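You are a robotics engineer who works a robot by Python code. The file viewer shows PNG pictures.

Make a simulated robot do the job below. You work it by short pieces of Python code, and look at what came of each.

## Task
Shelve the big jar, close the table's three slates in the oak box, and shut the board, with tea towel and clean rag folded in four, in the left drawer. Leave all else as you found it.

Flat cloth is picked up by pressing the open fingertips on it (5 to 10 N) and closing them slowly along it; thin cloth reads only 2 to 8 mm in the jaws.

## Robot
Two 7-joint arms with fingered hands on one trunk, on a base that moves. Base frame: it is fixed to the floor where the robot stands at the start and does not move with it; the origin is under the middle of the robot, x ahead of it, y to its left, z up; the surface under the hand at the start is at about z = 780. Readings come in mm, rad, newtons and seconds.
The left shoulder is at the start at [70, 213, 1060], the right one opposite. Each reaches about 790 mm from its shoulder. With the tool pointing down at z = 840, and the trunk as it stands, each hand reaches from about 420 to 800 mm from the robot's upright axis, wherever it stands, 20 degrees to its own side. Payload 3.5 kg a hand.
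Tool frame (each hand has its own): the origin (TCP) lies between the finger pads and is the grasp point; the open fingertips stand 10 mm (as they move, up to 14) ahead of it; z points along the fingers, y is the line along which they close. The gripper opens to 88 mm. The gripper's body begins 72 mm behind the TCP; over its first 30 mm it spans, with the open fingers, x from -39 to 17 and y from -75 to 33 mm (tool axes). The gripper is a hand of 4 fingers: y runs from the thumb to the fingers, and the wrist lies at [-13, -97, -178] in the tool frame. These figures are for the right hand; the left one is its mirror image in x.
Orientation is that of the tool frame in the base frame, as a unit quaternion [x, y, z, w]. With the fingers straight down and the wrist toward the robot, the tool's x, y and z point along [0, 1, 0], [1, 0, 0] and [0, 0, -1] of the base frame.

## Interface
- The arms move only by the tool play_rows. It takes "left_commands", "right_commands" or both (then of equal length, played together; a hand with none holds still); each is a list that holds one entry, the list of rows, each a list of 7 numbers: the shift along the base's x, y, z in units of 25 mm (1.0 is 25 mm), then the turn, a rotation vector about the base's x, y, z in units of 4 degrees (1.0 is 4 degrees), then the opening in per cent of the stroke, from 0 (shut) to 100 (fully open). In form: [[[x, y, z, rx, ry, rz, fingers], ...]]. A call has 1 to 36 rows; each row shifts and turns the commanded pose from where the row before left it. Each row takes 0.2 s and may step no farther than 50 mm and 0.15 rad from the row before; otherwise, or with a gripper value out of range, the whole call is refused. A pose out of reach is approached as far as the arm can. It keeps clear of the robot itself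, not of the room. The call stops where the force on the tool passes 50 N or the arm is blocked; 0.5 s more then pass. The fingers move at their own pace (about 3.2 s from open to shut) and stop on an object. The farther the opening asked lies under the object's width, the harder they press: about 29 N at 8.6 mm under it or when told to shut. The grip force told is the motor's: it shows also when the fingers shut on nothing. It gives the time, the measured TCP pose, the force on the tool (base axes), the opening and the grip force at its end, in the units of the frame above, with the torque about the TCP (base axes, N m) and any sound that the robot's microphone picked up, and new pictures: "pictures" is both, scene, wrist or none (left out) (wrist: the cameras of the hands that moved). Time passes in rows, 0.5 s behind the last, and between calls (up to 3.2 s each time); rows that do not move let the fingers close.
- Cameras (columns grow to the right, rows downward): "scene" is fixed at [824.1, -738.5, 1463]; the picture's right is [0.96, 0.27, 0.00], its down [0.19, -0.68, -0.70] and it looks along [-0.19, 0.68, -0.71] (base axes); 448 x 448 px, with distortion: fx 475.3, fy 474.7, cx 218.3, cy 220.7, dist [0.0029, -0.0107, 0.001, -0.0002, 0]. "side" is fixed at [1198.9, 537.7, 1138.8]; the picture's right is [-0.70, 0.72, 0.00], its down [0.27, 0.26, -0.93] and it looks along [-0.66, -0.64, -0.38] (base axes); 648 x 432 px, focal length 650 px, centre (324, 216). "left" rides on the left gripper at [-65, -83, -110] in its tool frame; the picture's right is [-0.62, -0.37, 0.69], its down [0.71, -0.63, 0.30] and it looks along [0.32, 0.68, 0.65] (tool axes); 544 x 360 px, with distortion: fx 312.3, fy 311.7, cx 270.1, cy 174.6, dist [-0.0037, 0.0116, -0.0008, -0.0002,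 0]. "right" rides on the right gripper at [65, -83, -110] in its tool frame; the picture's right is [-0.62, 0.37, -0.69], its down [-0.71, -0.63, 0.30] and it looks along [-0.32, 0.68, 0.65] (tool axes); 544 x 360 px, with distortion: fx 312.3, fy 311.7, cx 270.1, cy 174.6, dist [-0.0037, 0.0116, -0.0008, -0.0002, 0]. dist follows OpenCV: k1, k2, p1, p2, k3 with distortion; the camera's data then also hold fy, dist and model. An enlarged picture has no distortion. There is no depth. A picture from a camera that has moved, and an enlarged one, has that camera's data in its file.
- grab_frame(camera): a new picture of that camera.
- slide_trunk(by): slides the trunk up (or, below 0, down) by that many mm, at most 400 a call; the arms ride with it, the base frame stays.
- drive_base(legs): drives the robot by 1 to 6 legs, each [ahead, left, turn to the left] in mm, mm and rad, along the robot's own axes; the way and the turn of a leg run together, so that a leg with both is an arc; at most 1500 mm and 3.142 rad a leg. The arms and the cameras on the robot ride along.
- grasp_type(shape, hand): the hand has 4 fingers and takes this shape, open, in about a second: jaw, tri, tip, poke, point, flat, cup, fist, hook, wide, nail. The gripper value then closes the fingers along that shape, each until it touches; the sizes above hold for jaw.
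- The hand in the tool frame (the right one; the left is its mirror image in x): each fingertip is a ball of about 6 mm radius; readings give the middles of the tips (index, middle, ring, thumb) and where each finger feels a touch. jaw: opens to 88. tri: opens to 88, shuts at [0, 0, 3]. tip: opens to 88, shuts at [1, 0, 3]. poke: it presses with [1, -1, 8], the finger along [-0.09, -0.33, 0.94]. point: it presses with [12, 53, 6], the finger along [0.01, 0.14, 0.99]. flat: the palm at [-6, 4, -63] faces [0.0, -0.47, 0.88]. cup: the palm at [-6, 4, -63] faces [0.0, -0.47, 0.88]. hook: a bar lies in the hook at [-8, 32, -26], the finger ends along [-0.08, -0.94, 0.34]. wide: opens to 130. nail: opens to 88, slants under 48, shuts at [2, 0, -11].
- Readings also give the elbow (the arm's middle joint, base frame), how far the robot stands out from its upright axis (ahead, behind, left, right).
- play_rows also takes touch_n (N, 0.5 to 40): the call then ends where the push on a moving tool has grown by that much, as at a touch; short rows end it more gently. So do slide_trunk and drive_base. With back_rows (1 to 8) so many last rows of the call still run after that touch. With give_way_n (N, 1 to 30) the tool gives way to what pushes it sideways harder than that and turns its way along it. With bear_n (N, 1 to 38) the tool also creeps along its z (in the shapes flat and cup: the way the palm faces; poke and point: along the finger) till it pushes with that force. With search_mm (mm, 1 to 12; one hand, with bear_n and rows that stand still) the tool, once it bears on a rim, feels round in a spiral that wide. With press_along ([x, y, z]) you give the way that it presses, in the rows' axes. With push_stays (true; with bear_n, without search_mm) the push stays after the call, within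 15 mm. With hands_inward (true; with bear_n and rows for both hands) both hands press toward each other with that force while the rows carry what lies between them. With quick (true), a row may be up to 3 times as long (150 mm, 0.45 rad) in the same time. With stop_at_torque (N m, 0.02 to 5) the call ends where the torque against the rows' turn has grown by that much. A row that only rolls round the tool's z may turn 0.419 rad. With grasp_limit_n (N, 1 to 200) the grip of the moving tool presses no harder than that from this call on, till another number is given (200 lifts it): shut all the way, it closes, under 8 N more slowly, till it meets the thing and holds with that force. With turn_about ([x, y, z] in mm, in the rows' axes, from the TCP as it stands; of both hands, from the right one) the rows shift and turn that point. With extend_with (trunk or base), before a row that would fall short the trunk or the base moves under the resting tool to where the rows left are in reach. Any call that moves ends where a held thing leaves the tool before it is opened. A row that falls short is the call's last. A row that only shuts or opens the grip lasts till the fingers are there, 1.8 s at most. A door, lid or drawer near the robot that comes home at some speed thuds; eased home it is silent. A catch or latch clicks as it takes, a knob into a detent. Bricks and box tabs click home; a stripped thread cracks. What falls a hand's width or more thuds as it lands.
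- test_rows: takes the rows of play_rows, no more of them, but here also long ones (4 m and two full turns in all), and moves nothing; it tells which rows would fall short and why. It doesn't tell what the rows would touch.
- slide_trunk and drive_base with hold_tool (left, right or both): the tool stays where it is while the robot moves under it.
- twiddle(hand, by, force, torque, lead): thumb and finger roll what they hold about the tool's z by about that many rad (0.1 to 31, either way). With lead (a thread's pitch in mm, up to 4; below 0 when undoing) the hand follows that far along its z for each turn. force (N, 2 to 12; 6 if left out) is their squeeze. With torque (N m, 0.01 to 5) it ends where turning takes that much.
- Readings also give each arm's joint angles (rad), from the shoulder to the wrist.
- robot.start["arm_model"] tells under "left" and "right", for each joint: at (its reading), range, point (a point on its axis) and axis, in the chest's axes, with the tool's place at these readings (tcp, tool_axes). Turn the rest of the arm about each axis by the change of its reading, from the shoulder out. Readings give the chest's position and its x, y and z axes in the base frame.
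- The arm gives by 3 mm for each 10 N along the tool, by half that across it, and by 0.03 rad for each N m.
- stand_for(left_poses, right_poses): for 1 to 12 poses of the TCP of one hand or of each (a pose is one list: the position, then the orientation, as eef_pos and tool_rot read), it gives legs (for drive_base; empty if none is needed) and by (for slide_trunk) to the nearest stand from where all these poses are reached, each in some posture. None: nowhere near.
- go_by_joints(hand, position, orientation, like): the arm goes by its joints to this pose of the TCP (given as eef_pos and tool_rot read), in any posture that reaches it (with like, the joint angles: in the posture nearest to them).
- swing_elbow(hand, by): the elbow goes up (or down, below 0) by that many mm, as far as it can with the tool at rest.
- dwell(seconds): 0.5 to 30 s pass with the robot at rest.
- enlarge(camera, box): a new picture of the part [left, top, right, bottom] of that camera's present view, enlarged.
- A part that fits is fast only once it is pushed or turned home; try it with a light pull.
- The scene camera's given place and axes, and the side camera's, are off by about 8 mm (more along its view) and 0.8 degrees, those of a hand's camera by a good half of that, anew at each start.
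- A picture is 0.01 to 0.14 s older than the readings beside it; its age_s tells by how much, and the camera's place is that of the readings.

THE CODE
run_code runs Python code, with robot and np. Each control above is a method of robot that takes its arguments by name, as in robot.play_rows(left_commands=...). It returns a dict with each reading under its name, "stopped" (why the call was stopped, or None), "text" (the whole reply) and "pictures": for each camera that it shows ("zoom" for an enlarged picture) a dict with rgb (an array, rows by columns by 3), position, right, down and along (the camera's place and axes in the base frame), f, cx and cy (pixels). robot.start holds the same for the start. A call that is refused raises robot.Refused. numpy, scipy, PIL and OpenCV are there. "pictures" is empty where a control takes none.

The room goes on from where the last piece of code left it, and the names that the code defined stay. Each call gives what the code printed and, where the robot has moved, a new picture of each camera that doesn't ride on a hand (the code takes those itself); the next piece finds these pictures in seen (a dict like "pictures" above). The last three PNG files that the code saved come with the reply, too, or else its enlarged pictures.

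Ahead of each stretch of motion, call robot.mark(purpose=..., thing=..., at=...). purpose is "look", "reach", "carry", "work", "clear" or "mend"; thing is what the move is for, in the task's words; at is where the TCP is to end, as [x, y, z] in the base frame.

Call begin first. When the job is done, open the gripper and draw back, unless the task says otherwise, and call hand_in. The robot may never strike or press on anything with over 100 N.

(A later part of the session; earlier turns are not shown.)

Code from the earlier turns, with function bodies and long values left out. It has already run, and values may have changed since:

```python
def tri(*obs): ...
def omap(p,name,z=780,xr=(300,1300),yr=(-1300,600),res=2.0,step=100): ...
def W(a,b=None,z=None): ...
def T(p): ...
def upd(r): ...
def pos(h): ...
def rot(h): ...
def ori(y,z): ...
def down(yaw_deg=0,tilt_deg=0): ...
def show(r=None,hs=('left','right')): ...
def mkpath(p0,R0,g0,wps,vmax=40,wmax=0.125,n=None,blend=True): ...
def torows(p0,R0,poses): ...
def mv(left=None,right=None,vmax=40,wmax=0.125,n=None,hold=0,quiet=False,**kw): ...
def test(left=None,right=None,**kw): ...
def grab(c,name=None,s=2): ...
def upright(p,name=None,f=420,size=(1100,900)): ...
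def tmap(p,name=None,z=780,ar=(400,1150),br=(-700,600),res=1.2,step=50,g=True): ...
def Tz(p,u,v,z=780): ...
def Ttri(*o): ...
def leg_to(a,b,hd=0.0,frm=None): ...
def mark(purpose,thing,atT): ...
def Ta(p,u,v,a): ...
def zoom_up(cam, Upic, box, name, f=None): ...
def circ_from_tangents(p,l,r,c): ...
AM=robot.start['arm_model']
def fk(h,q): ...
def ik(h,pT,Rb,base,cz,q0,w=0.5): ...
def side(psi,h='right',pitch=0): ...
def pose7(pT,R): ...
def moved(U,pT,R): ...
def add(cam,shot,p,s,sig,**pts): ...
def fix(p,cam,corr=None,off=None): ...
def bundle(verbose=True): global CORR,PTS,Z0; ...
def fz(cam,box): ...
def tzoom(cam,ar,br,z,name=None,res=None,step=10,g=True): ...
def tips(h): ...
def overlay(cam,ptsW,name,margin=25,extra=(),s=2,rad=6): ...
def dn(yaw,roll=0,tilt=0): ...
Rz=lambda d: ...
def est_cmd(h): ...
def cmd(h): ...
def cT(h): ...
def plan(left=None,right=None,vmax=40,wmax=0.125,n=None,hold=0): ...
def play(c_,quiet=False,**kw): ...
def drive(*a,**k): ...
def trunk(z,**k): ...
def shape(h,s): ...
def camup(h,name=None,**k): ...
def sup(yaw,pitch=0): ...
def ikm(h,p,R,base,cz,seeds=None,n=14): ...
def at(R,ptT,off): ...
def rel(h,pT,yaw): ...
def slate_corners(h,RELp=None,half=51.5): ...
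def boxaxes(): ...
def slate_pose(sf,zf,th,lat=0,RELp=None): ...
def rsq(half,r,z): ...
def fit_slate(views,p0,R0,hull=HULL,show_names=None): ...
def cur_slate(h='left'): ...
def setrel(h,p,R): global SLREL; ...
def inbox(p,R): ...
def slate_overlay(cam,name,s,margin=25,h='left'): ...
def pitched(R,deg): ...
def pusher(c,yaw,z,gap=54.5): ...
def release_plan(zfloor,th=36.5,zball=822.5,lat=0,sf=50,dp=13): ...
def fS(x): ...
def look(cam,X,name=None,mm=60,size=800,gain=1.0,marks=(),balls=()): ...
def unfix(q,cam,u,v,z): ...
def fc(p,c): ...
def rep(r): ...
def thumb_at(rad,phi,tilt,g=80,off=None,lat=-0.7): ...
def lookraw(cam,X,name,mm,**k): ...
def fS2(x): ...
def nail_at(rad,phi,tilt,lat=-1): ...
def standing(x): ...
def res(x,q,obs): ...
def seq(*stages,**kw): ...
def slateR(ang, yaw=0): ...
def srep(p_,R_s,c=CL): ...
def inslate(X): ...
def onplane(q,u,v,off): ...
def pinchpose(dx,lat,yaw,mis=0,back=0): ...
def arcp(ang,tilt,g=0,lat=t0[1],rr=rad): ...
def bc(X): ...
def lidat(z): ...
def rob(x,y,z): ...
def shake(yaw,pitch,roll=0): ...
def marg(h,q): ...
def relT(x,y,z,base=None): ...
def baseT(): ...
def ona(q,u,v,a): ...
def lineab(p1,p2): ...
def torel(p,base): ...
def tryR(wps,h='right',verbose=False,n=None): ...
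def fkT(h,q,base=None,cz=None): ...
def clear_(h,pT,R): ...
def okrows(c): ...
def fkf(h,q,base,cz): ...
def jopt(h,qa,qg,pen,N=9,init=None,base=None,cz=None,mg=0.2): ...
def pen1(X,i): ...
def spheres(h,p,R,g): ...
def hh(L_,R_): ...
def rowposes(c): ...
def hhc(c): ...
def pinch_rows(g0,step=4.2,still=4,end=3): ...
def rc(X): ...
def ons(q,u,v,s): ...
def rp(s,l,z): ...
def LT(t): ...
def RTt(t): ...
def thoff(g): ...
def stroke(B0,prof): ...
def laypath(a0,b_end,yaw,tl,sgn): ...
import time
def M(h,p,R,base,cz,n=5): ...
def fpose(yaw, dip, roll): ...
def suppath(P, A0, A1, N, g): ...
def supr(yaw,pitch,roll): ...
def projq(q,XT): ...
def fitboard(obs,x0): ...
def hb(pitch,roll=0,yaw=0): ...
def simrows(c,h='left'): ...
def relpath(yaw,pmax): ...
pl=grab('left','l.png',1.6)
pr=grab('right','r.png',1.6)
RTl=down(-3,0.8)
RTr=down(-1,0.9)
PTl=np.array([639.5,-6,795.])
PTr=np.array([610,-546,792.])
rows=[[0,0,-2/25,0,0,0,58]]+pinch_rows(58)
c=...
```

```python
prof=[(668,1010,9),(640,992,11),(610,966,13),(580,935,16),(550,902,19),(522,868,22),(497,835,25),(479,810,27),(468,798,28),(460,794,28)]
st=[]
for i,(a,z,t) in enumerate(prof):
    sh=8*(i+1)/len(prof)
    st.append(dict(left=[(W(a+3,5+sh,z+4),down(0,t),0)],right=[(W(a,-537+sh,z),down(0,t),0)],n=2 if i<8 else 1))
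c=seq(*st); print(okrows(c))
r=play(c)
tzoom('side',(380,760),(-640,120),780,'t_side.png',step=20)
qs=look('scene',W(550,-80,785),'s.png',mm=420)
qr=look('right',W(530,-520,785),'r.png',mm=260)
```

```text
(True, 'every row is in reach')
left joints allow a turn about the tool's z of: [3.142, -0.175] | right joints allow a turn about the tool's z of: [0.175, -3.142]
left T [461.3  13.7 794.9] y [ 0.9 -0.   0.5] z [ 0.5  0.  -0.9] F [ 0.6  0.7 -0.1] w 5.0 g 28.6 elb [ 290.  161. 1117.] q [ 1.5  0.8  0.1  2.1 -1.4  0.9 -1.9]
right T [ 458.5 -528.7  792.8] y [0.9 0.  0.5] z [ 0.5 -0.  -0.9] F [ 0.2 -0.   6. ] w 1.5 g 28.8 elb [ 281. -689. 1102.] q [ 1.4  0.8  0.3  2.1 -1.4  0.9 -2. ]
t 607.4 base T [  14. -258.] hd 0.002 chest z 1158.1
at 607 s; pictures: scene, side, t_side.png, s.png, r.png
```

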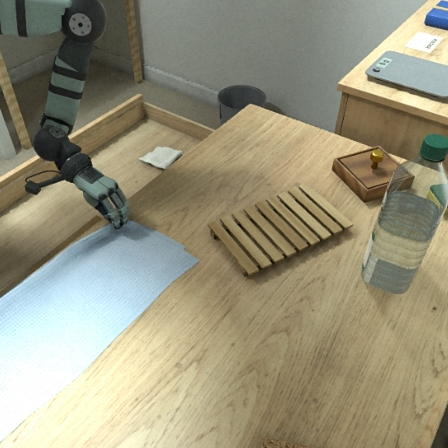

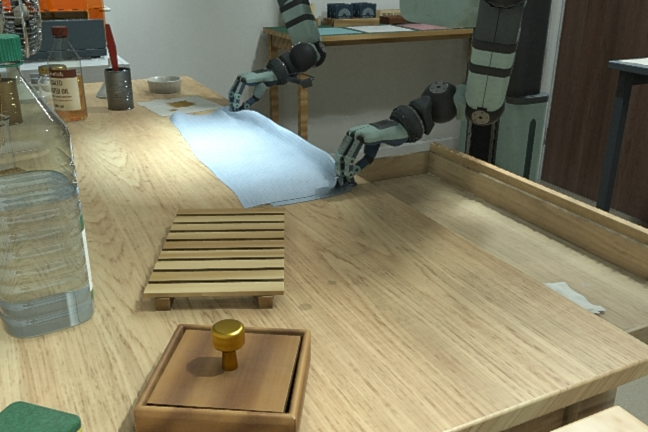

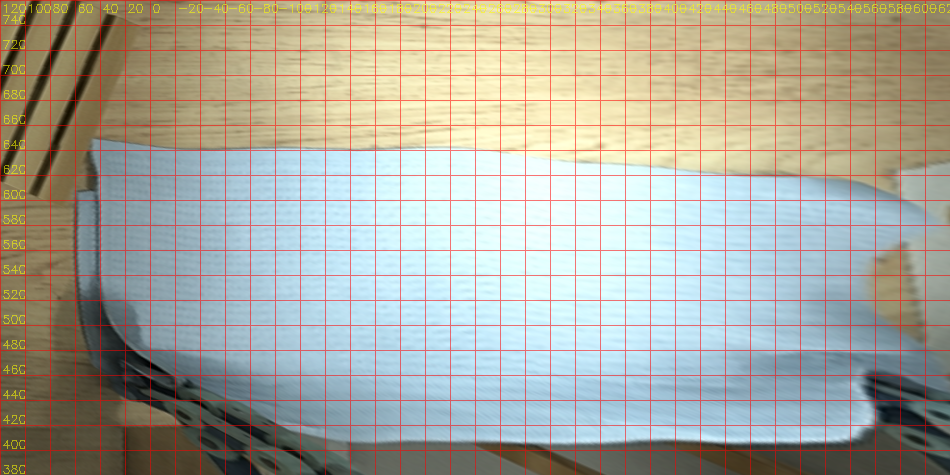

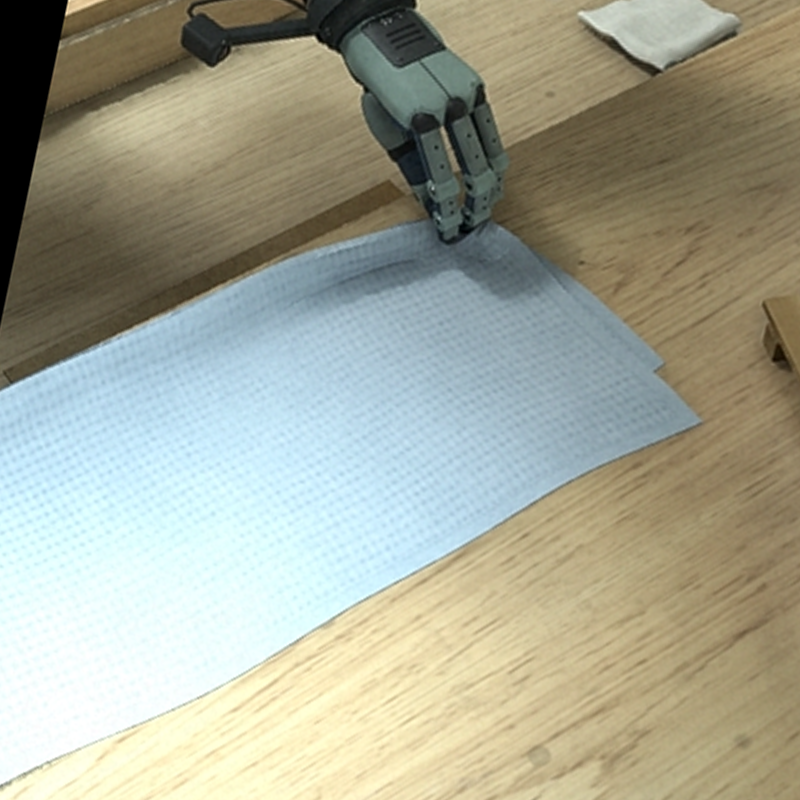

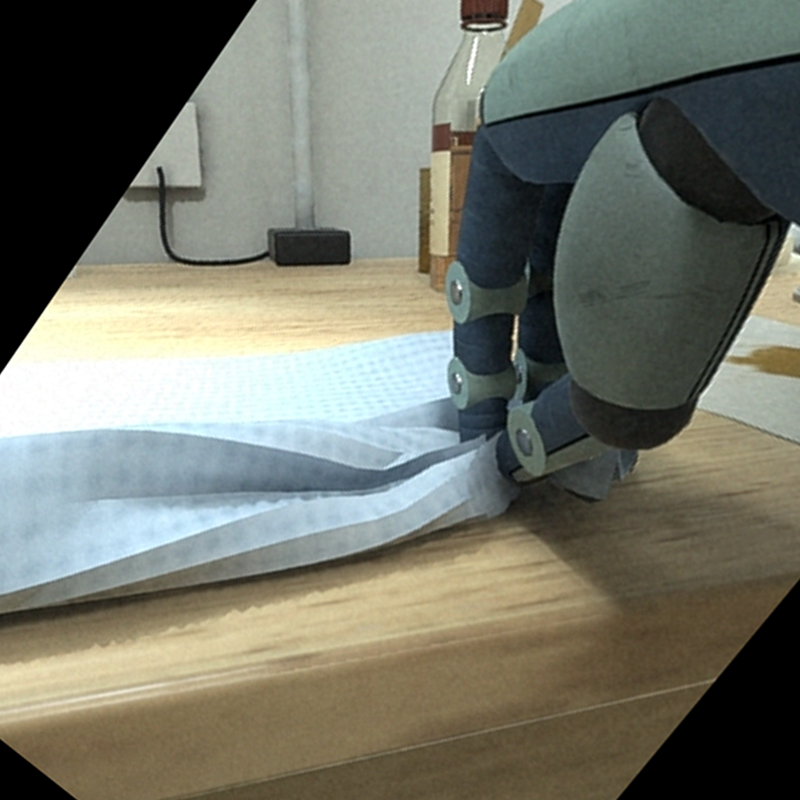

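```python
qd=look('side',W(560,-540,785),'d.png',mm=260)
qd2=look('side',W(550,30,785),'d2.png',mm=240)
qs=look('scene',W(560,-150,785),'s.png',mm=300,gain=0.8)
```

```text
at 607 s; pictures: d.png, d2.png, s.png
```

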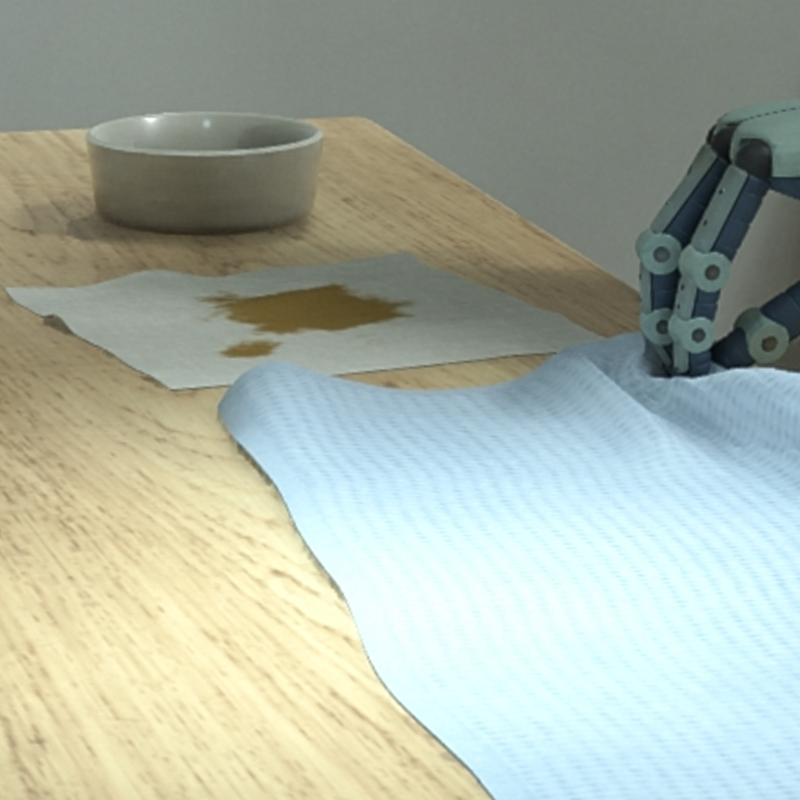

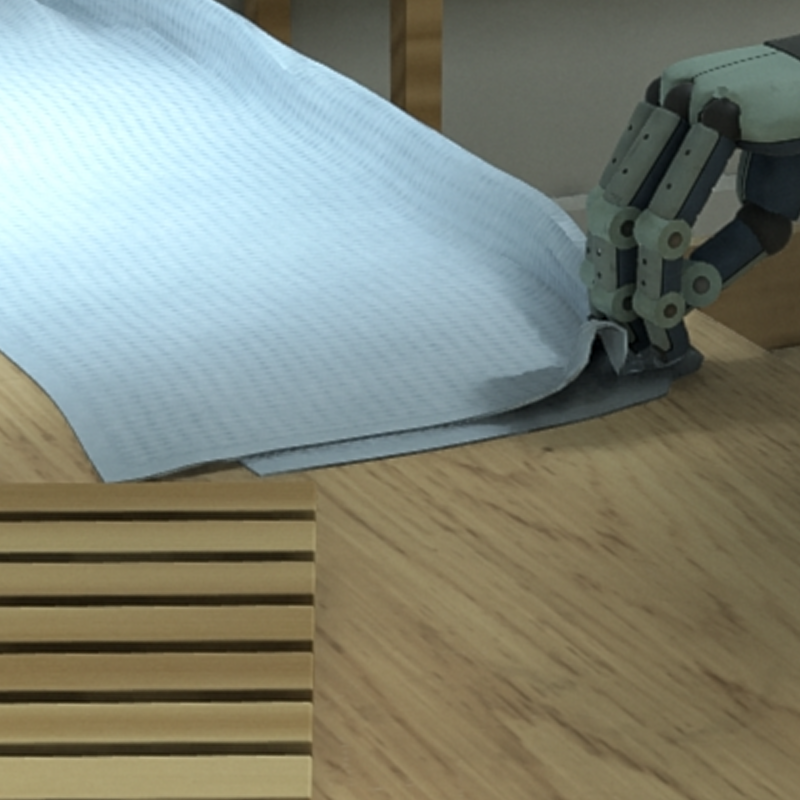

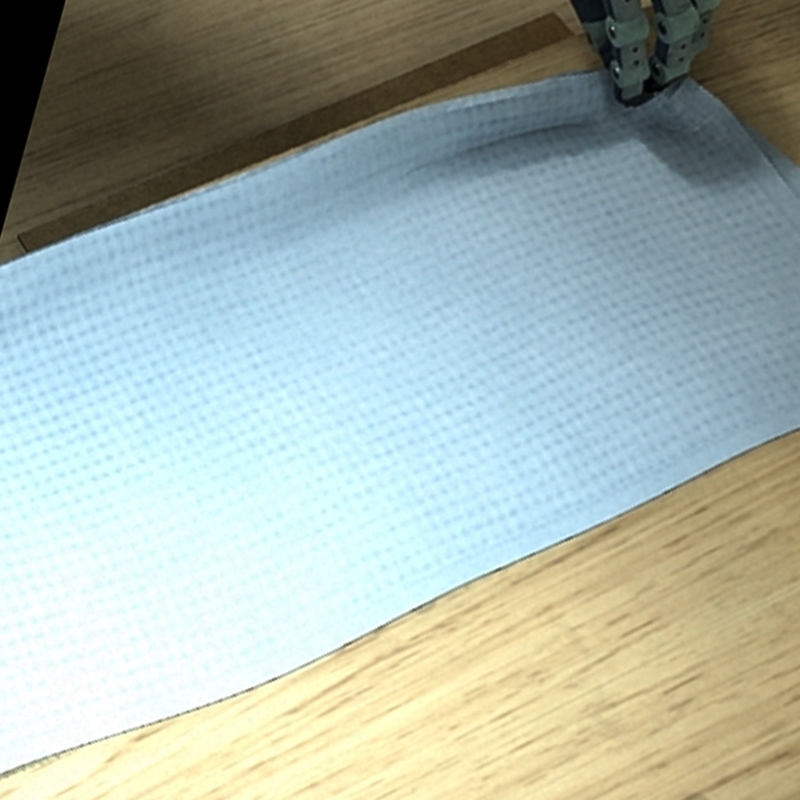

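```python
prof=[(475,815,28),(505,850,27),(545,895,26),(590,940,25),(635,985,25),(680,1020,25),(730,1035,25),(785,1035,25)]
st=[dict(left=[(W(a+3,12-7*(i+1)/8,z+3),down(0,t),0)],right=[(W(a,-529-7*(i+1)/8,z),down(0,t),0)],n=2) for i,(a,z,t) in enumerate(prof)]
c=seq(*st); print(okrows(c))
mark('mend','tea towel: lift again to lay the layers evenly',(788,5,1038))
r=play(c)
qd=look('side',W(780,-200,910),'d.png',mm=520)
qs=look('scene',W(780,-120,900),'s.png',mm=500)
qr=look('right',W(780,-545,900),'r.png',mm=300)
```

```text
(True, 'every row is in reach')
left joints allow a turn about the tool's z of: [0.698, -0.873] | right joints allow a turn about the tool's z of: [0.873, -0.698]
left T [ 786.4    6.4 1034.1] y [ 0.9 -0.   0.4] z [ 0.4  0.  -0.9] F [ 0.7  0.4 -0.6] w 5.0 g 29.2 elb [ 345.   49. 1260.] q [ 2.   0.4  0.5  1.   0.2  0.  -0.6]
right T [ 785.1 -535.  1030.7] y [0.9 0.  0.4] z [ 0.4 -0.  -0.9] F [-0.4 -0.5  0.8] w 1.5 g 29.2 elb [ 343. -586. 1251.] q [ 2.   0.5  0.6  1.   0.3  0.1 -0.7]
t 611.9 base T [  14. -258.] hd 0.002 chest z 1158.1
at 614 s; pictures: scene, side, d.png, s.png, r.png
```

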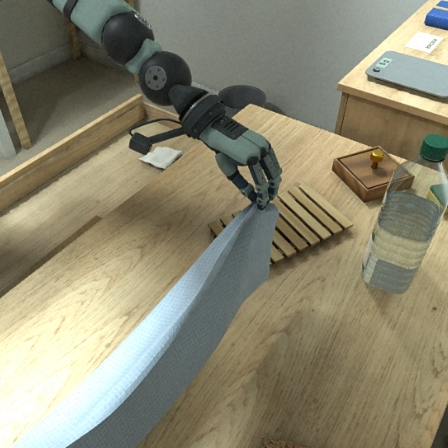

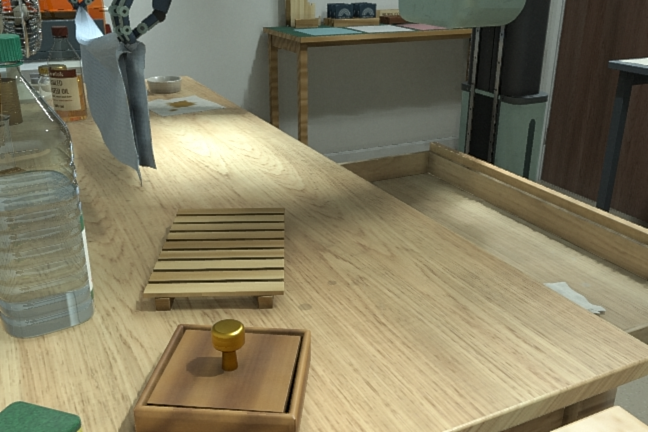

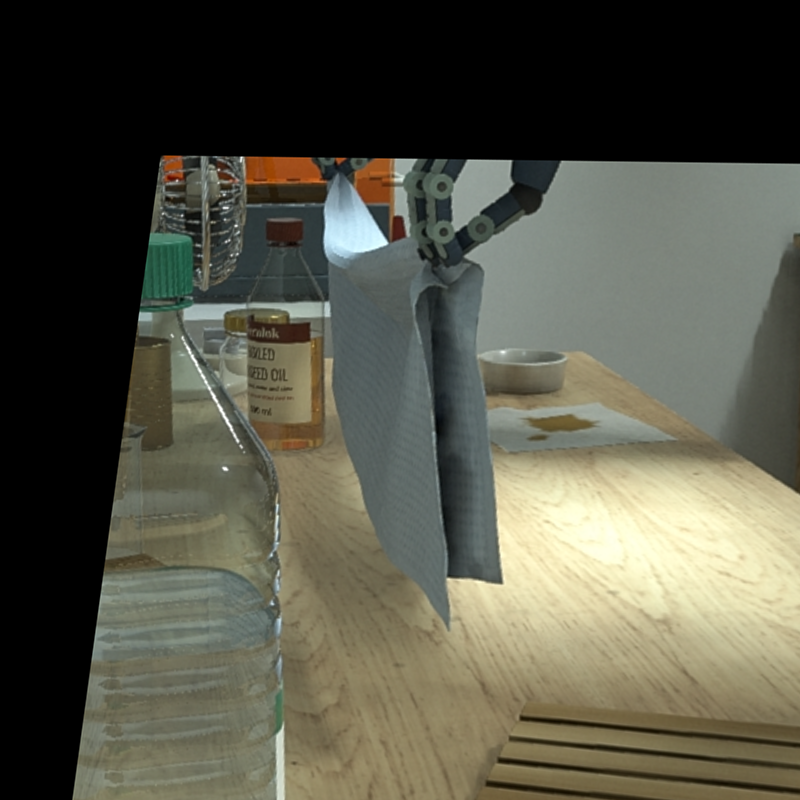

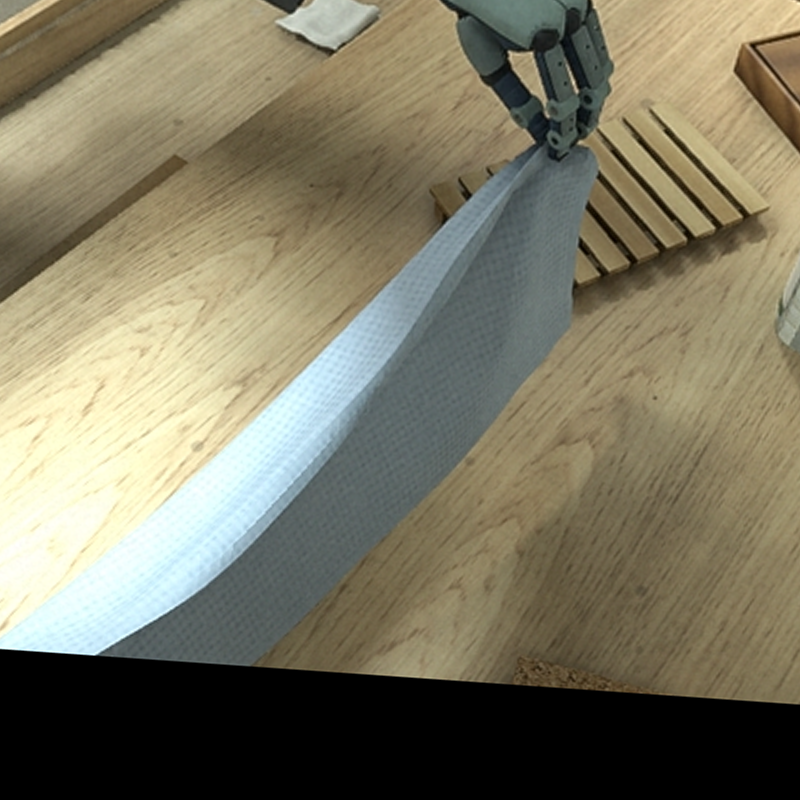

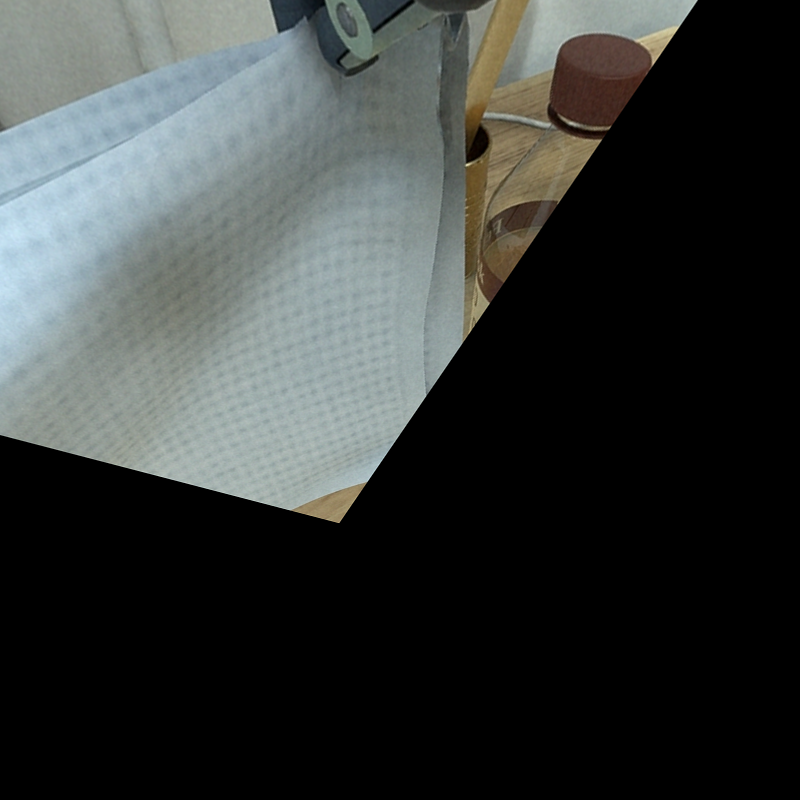

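```python
prof=[(742,1014,25),(694,992,25),(646,967,25),(602,935,25),(563,896,26),(530,853,27),(505,817,28),(488,801,28),(470,797,28)]
st=[dict(left=[(W(a+3,5+8*(i+1)/9,z+2),down(0,t),0)],right=[(W(a,-536+8*(i+1)/9,z),down(0,t),0)],n=2 if i<7 else 1) for i,(a,z,t) in enumerate(prof)]
c=seq(*st); print(okrows(c))
mark('work','tea towel: lay down folded in two',(473,13,799))
r=play(c)
tzoom('side',(380,760),(-640,120),780,'t_side.png',step=20)
qd=look('side',W(560,-540,785),'d.png',mm=260)
qs=look('scene',W(550,-80,785),'s.png',mm=420)
```

```text
(True, 'every row is in reach')
left joints allow a turn about the tool's z of: [3.142, -0.349] | right joints allow a turn about the tool's z of: [0.175, -3.316]
left T [471.3  15.  795.6] y [ 0.9 -0.   0.5] z [ 0.5  0.  -0.9] F [ 0.8  0.5 -0.6] w 5.0 g 29.2 elb [ 289.  163. 1122.] q [ 1.5  0.8  0.2  2.  -1.3  0.9 -1.8]
right T [ 469.6 -526.8  793.3] y [ 0.9 -0.   0.5] z [ 0.5 -0.  -0.9] F [-0.1 -0.5  2.4] w 1.5 g 28.9 elb [ 286. -686. 1110.] q [ 1.5  0.8  0.2  2.  -1.3  0.9 -1.9]
t 619.4 base T [  14. -258.] hd 0.002 chest z 1158.3
at 619 s; pictures: scene, side, t_side.png, d.png, s.png
```

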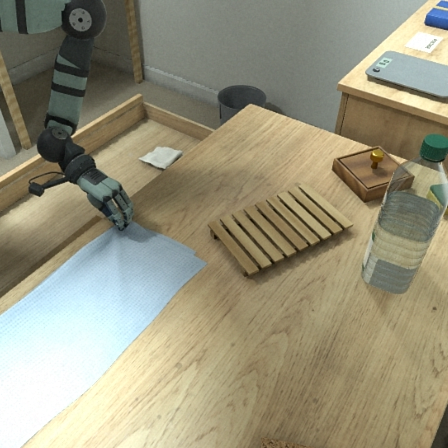

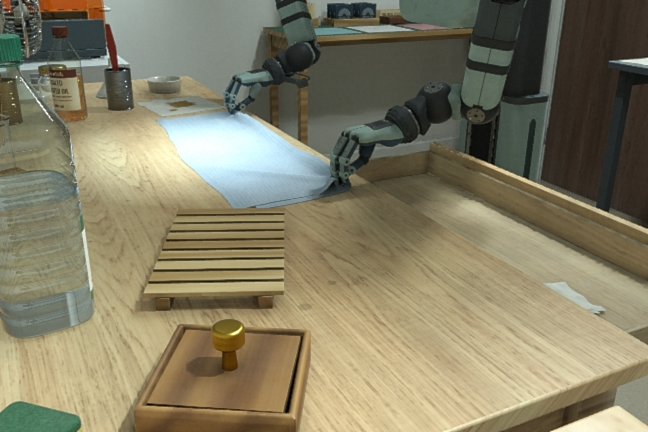

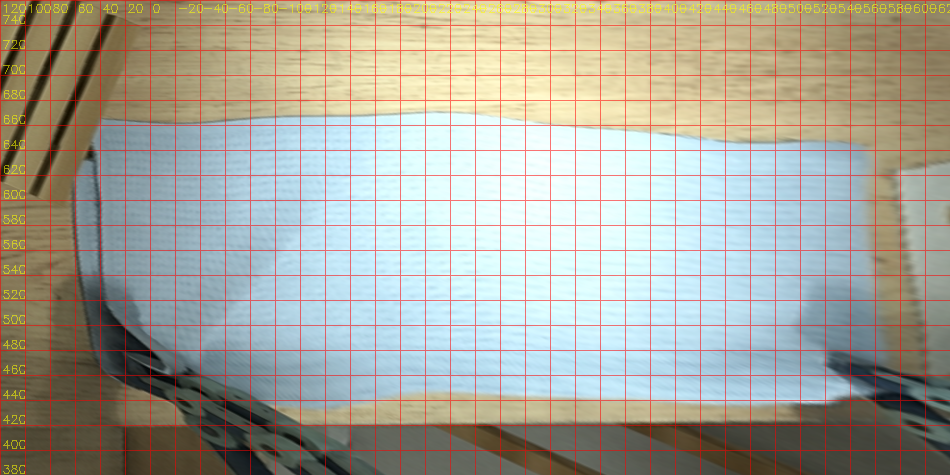

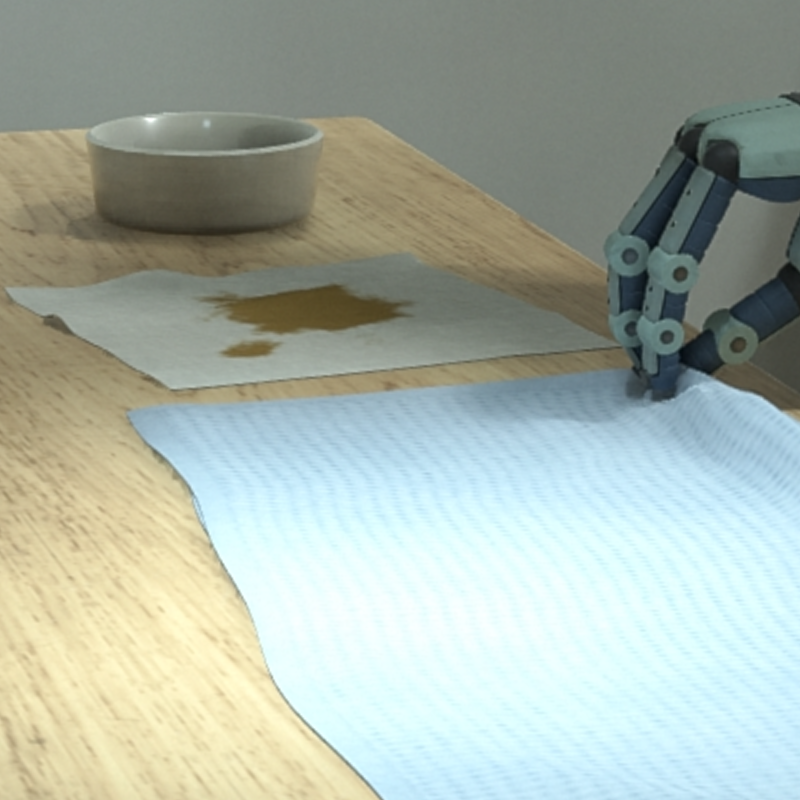

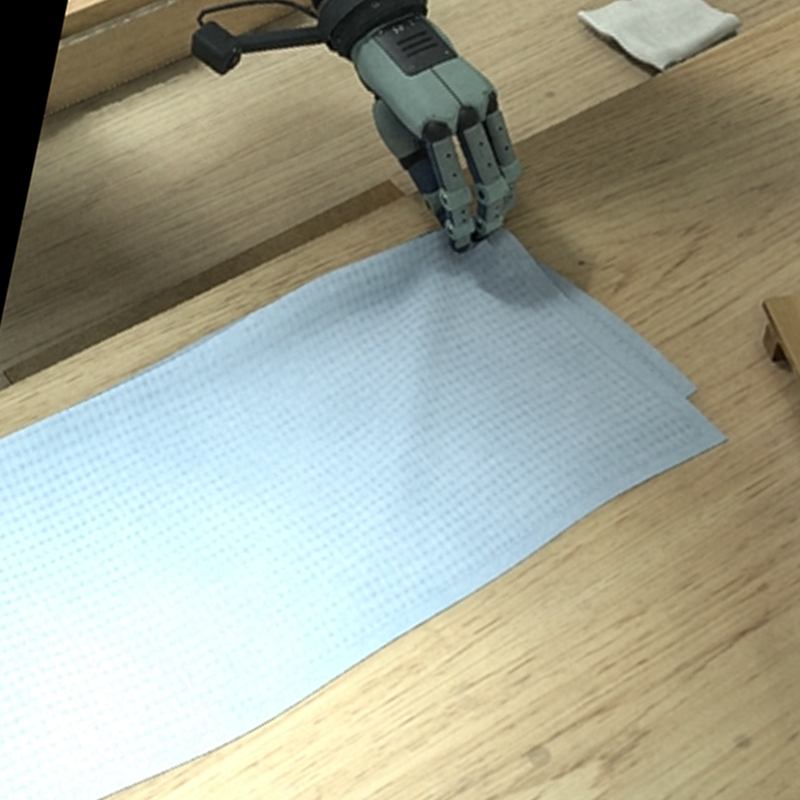

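```python
RG={h:np.array(AM[h]['range']) for h in ('left','right')}
print(RG['left'].round(2).tolist())
qL0=np.array([1.39,0.64,1.61,1.57,1.,-0.4,-2.35]); qR0=np.array([1.84,0.06,0.65,1.22,0.1,-0.5,-1.34])
o=ik('left',np.array([176,-200,1000.]),down(-90,10),(-150,0,0),1200,qL0); print(o)
def chain(h,poses,B,cz,q0):
    out=[];q=q0
    for p,R in poses:
        o=ik(h,np.array(p,float),R,B,cz,q)
        out.append(round(o[0],2) if o[2]<1.5 else -round(o[2]))
        q=o[1]
    return out
def sweep(h,a):
    s=-1 if h=='left' else 1
    return [((a,b,z),down(90*s,-s*t)) for b,z,t in [(-200,1000,10),(-60,920,15),(60,800,20),(170,694,22)]]
t0=time.time()
for B in [(-150,-20,0),(-150,40,0),(-200,0,0),(-100,0,0),(-120,-200,0.5),(-60,-300,0.8),(-170,-120,0.3)]:
    for cz in (1160,1230):
        print(B,cz,chain('left',sweep('left',180),B,cz,qL0),chain('right',sweep('right',320),B,cz,qR0))
print(time.time()-t0)
```

```text
[[-1.15, 2.97], [-0.4, 2.57], [-2.57, 2.57], [0.03, 2.51], [-1.47, 1.47], [-2.01, 2.01], [-3.0, 3.0]]
(array([ 1.4,  0. ,  1.8,  1.8,  1. ,  0.2, -1.5]), 0.0, array([ 211.,  196., 1163.]), array([ 189.,  -74., 1158.]))
Traceback (most recent call last):
  File "code264", line 18, in <module>
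    print(B,cz,chain('left',sweep('left',180),B,cz,qL0),chain('right',sweep('right',320),B,cz,qR0))
               ~~~~~^^^^^^^^^^^^^^^^^^^^^^^^^^^^^^^^^^^
  File "code264", line 9, in chain
    out.append(round(o[0],2) if o[2]<1.5 else -round(o[2]))
                                ^^^^^^^^
ValueError: The truth value of an array with more than one element is ambiguous. Use a.any() or a.all()
at 619 s; pictures: none, as the robot has not moved
```

```python
def marg(h,q): return float(np.min(np.minimum(q-RG[h][:,0],RG[h][:,1]-q)))
def chain(h,poses,B,cz,q0):
    out=[];q=q0
    for p,R in poses:
        o=ik(h,np.array(p,float),R,B,cz,q)
        out.append(round(marg(h,o[0]),2) if o[1]<1.5 else -round(o[1]))
        q=o[0]
    return out
t0=time.time()
for B in [(-150,-20,0),(-150,40,0),(-200,0,0),(-100,0,0),(-120,-200,0.5),(-60,-300,0.8),(-170,-120,0.3)]:
    for cz in (1160,1230):
        print(B,cz,chain('left',sweep('left',180),B,cz,qL0),chain('right',sweep('right',320),B,cz,qR0))
print(time.time()-t0)
```

```text
(-150, -20, 0) 1160 [0.46, 0.3, 0.48, 0.29] [0.5, 0.52, 0.1, -54]
(-150, -20, 0) 1230 [0.52, 0.41, 0.49, 0.24] [0.66, 0.48, 0.05, -74]
(-150, 40, 0) 1160 [0.3, 0.42, 0.49, 0.36] [0.45, 0.62, 0.23, -23]
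(-150, 40, 0) 1230 [0.32, 0.52, 0.55, 0.3] [0.62, 0.59, 0.2, -45]
(-200, 0, 0) 1160 [0.43, 0.53, 0.66, 0.33] [0.62, 0.5, 0.1, -70]
(-200, 0, 0) 1230 [0.45, 0.63, 0.52, 0.28] [0.77, 0.48, 0.05, -91]
(-100, 0, 0) 1160 [0.4, 0.16, 0.32, 0.28] [0.34, 0.58, 0.16, -20]
(-100, 0, 0) 1230 [0.42, 0.28, 0.47, 0.23] [0.53, 0.55, 0.12, -38]
(-120, -200, 0.5) 1160 [0.47, 0.52, 0.23, 0.22] [0.14, 0.59, 0.21, -53]
(-120, -200, 0.5) 1230 [0.51, 0.59, 0.14, -25] [0.27, 0.59, 0.19, -76]
(-60, -300, 0.8) 1160 [0.43, 0.42, 0.09, -52] [-3, 0.09, 0.36, -40]
(-60, -300, 0.8) 1230 [0.46, 0.34, 0.14, -84] [-2, 0.05, 0.42, -73]
(-170, -120, 0.3) 1160 [0.47, 0.58, 0.43, 0.14] [0.34, 0.62, 0.2, -60]
(-170, -120, 0.3) 1230 [0.48, 0.66, 0.31, 0.33] [0.53, 0.6, 0.16, -83]
4.213450193405151
at 619 s; pictures: none, as the robot has not moved
```

```python
def sweep2(h,a,yw,tl):
    s=-1 if h=='left' else 1
    return [((a,b,z),down(s*y,-s*t)) for (b,z),y,t in zip([(-200,1000),(-60,920),(60,800),(165,694)],yw,tl)]
for B in [(-130,80,0),(-130,110,0),(-100,80,0),(-130,130,-0.15)]:
    for cz in (1100,1160):
        print(B,cz,chain('left',sweep2('left',180,(80,85,88,88),(5,15,22,28)),B,cz,qL0),chain('right',sweep2('right',315,(85,85,82,80),(10,12,12,12)),B,cz,qR0))
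```

```text
(-130, 80, 0) 1100 [0.08, 0.37, 0.29, 0.47] [0.22, 0.48, 0.47, 0.17]
(-130, 80, 0) 1160 [0.08, 0.41, 0.44, 0.39] [0.34, 0.6, 0.44, 0.14]
(-130, 110, 0) 1100 [0.02, 0.43, 0.32, 0.6] [0.21, 0.45, 0.52, 0.23]
(-130, 110, 0) 1160 [-4, 0.47, 0.47, 0.61] [0.33, 0.6, 0.5, 0.21]
(-100, 80, 0) 1100 [0.05, 0.27, 0.2, 0.43] [0.11, 0.41, 0.46, 0.15]
(-100, 80, 0) 1160 [0.06, 0.32, 0.35, 0.36] [0.24, 0.47, 0.43, 0.14]
(-130, 130, -0.15) 1100 [0.07, 0.39, 0.24, 0.5] [0.4, 0.56, 0.42, 0.13]
(-130, 130, -0.15) 1160 [0.08, 0.43, 0.39, 0.45] [0.51, 0.68, 0.4, 0.1]
at 619 s; pictures: none, as the robot has not moved
```

```python
pL=cT('left'); pR=cT('right')
rel=[(0,1,28),(0,4,28),(-1,8,27),(-3,12,26),(-7,17,24),(-12,27,20),(-12,50,14)]
st=[dict(left=[(W(pL+[da,0,dz]),down(0,t),50)],right=[(W(pR+[da,0,dz]),down(0,t),50)],n=1) for da,dz,t in rel]
c1=seq(*st)
c=seq(*st,dict(left=[(W(470,-110,875),down(-45,5),58),(W(469,-256,835),down(-90,0.8),58)],right=[(W(570,-420,875),down(45,5),58),(W(606,-258,835),down(90,0.9),58)],n=14))
print(okrows(c),hhc(c))
mark('clear','tea towel: let go of the first fold',pL+[-12,0,50])
r=play(c1)
tzoom('side',(380,760),(-640,120),780,'t_side.png',step=20)
qs=look('scene',W(550,-80,785),'s.png',mm=420)
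qr=look('right',W(500,-520,785),'r.png',mm=220)
```

```text
(True, 'every row is in reach') [361, 361, 361, 361, 361, 361, 361, 356, 346, 338, 331, 315, 277, 241, 196, 151, 110, 81, 76, 66, 51]
left joints allow a turn about the tool's z of: [3.316, 0.0] | right joints allow a turn about the tool's z of: [0.0, -3.316]
left T [459.3  14.4 846.2] y [ 1.  -0.   0.2] z [ 0.2  0.  -1. ] F [ 0.4  0.4 -0.4] w 44.2 g 0.1 elb [ 265.  170. 1247.] q [ 2.2  0.8  0.   2.3 -0.3  0.9 -1.1]
right T [ 457.5 -527.1  843.5] y [1.  0.  0.2] z [ 0.2 -0.  -1. ] F [-0.3 -0.4  0.5] w 44.1 g 0.0 elb [ 257. -705. 1230.] q [ 2.1  0.9  0.1  2.3 -0.2  0.9 -1.1]
t 621.9 base T [  14. -258.] hd 0.002 chest z 1157.9
at 622 s; pictures: scene, side, t_side.png, s.png, r.png
```

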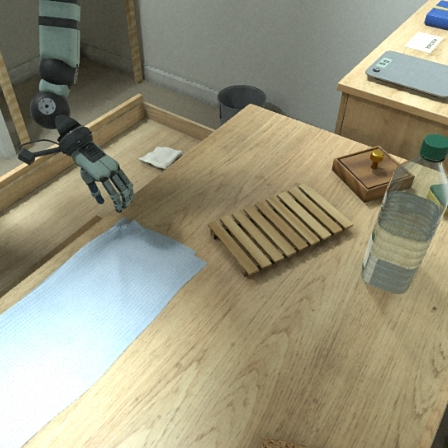

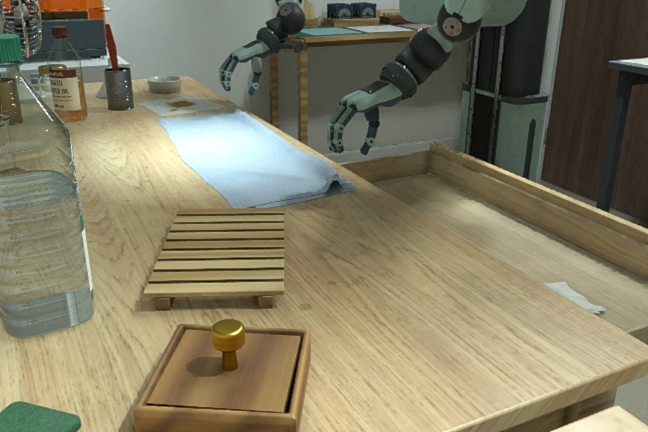

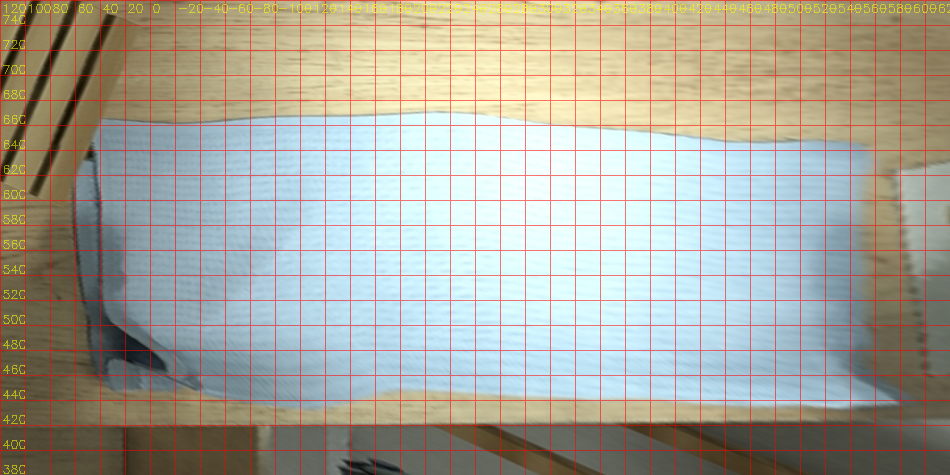

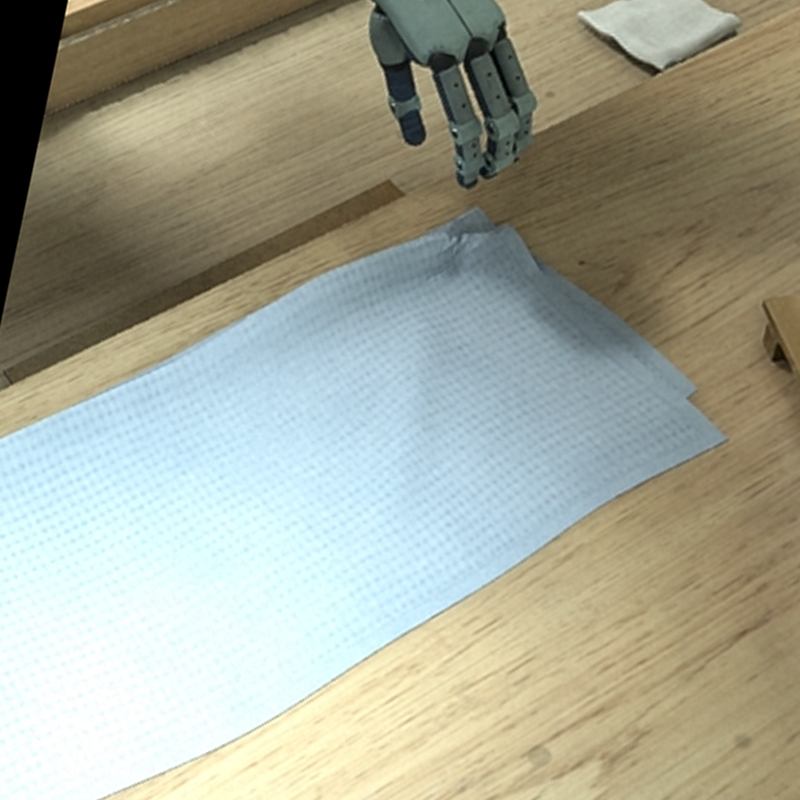

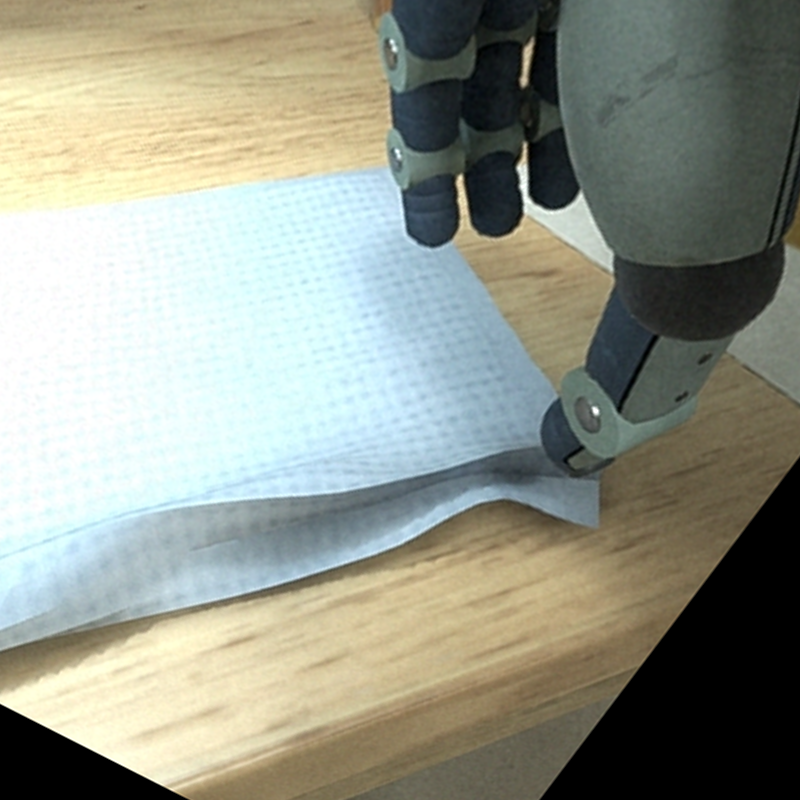

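```python
R2l=down(-90,0.8); R2r=down(90,0.9)
c=seq(dict(left=[(W(470,-110,870),down(-45,5),58),(W(471,-253,822),R2l,58)],right=[(W(570,-420,870),down(45,5),58),(W(606,-254,820),R2r,58)],n=14),
      dict(left=[(W(471,-253,803),R2l,58)],right=[(W(606,-254,799),R2r,58)],n=2))
print(okrows(c),min(hhc(c)))
mark('reach','tea towel: middle of the strip for the second fold',(471,-253,797))
r=play(c)
print([T(t) for t in tips('left')],[T(t) for t in tips('right')])
qd=look('side',W(550,-254,790),'d.png',mm=300)
qr=look('right',W(615,-254,782),'r.png',mm=150,gain=0.8)
ql=look('left',W(465,-254,782),'l.png',mm=150,gain=0.8)
```

```text
(True, 'every row is in reach') 48
left joints allow a turn about the tool's z of: [1.92, -2.618] | right joints allow a turn about the tool's z of: [1.222, 0.0]
left T [ 468.6 -251.2  800.3] y [-0. -1.  0.] z [ 0. -0. -1.] F [0.4 0.3 1.6] w 49.3 g 0.0 elb [ 372.  -34. 1225.] q [ 1.9  0.1  0.3  1.6 -0.3 -0.2 -1.5]
right T [ 605.4 -253.2  796. ] y [-0.  1.  0.] z [ 0.  0. -1.] F [-0.2 -0.5  0. ] w 50.5 g 0.0 elb [ 378. -450. 1119.] q [ 1.5 -0.   0.5  0.7 -0.3 -0.8 -1.4]
t 626.2 base T [  14. -258.] hd 0.002 chest z 1157.9
[array([ 463.6, -283.2,  797. ]), array([ 477.2, -282.3,  797.3]), array([ 492. , -281.8,  800.6]), array([ 469. , -219.4,  798.1])] [array([ 600.6, -222.1,  792.2]), array([ 614.1, -221.5,  791.9]), array([ 628.7, -222.2,  795.5]), array([ 605.1, -285.1,  793.3])]
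at 626 s; pictures: scene, side, d.png, r.png, l.png
```

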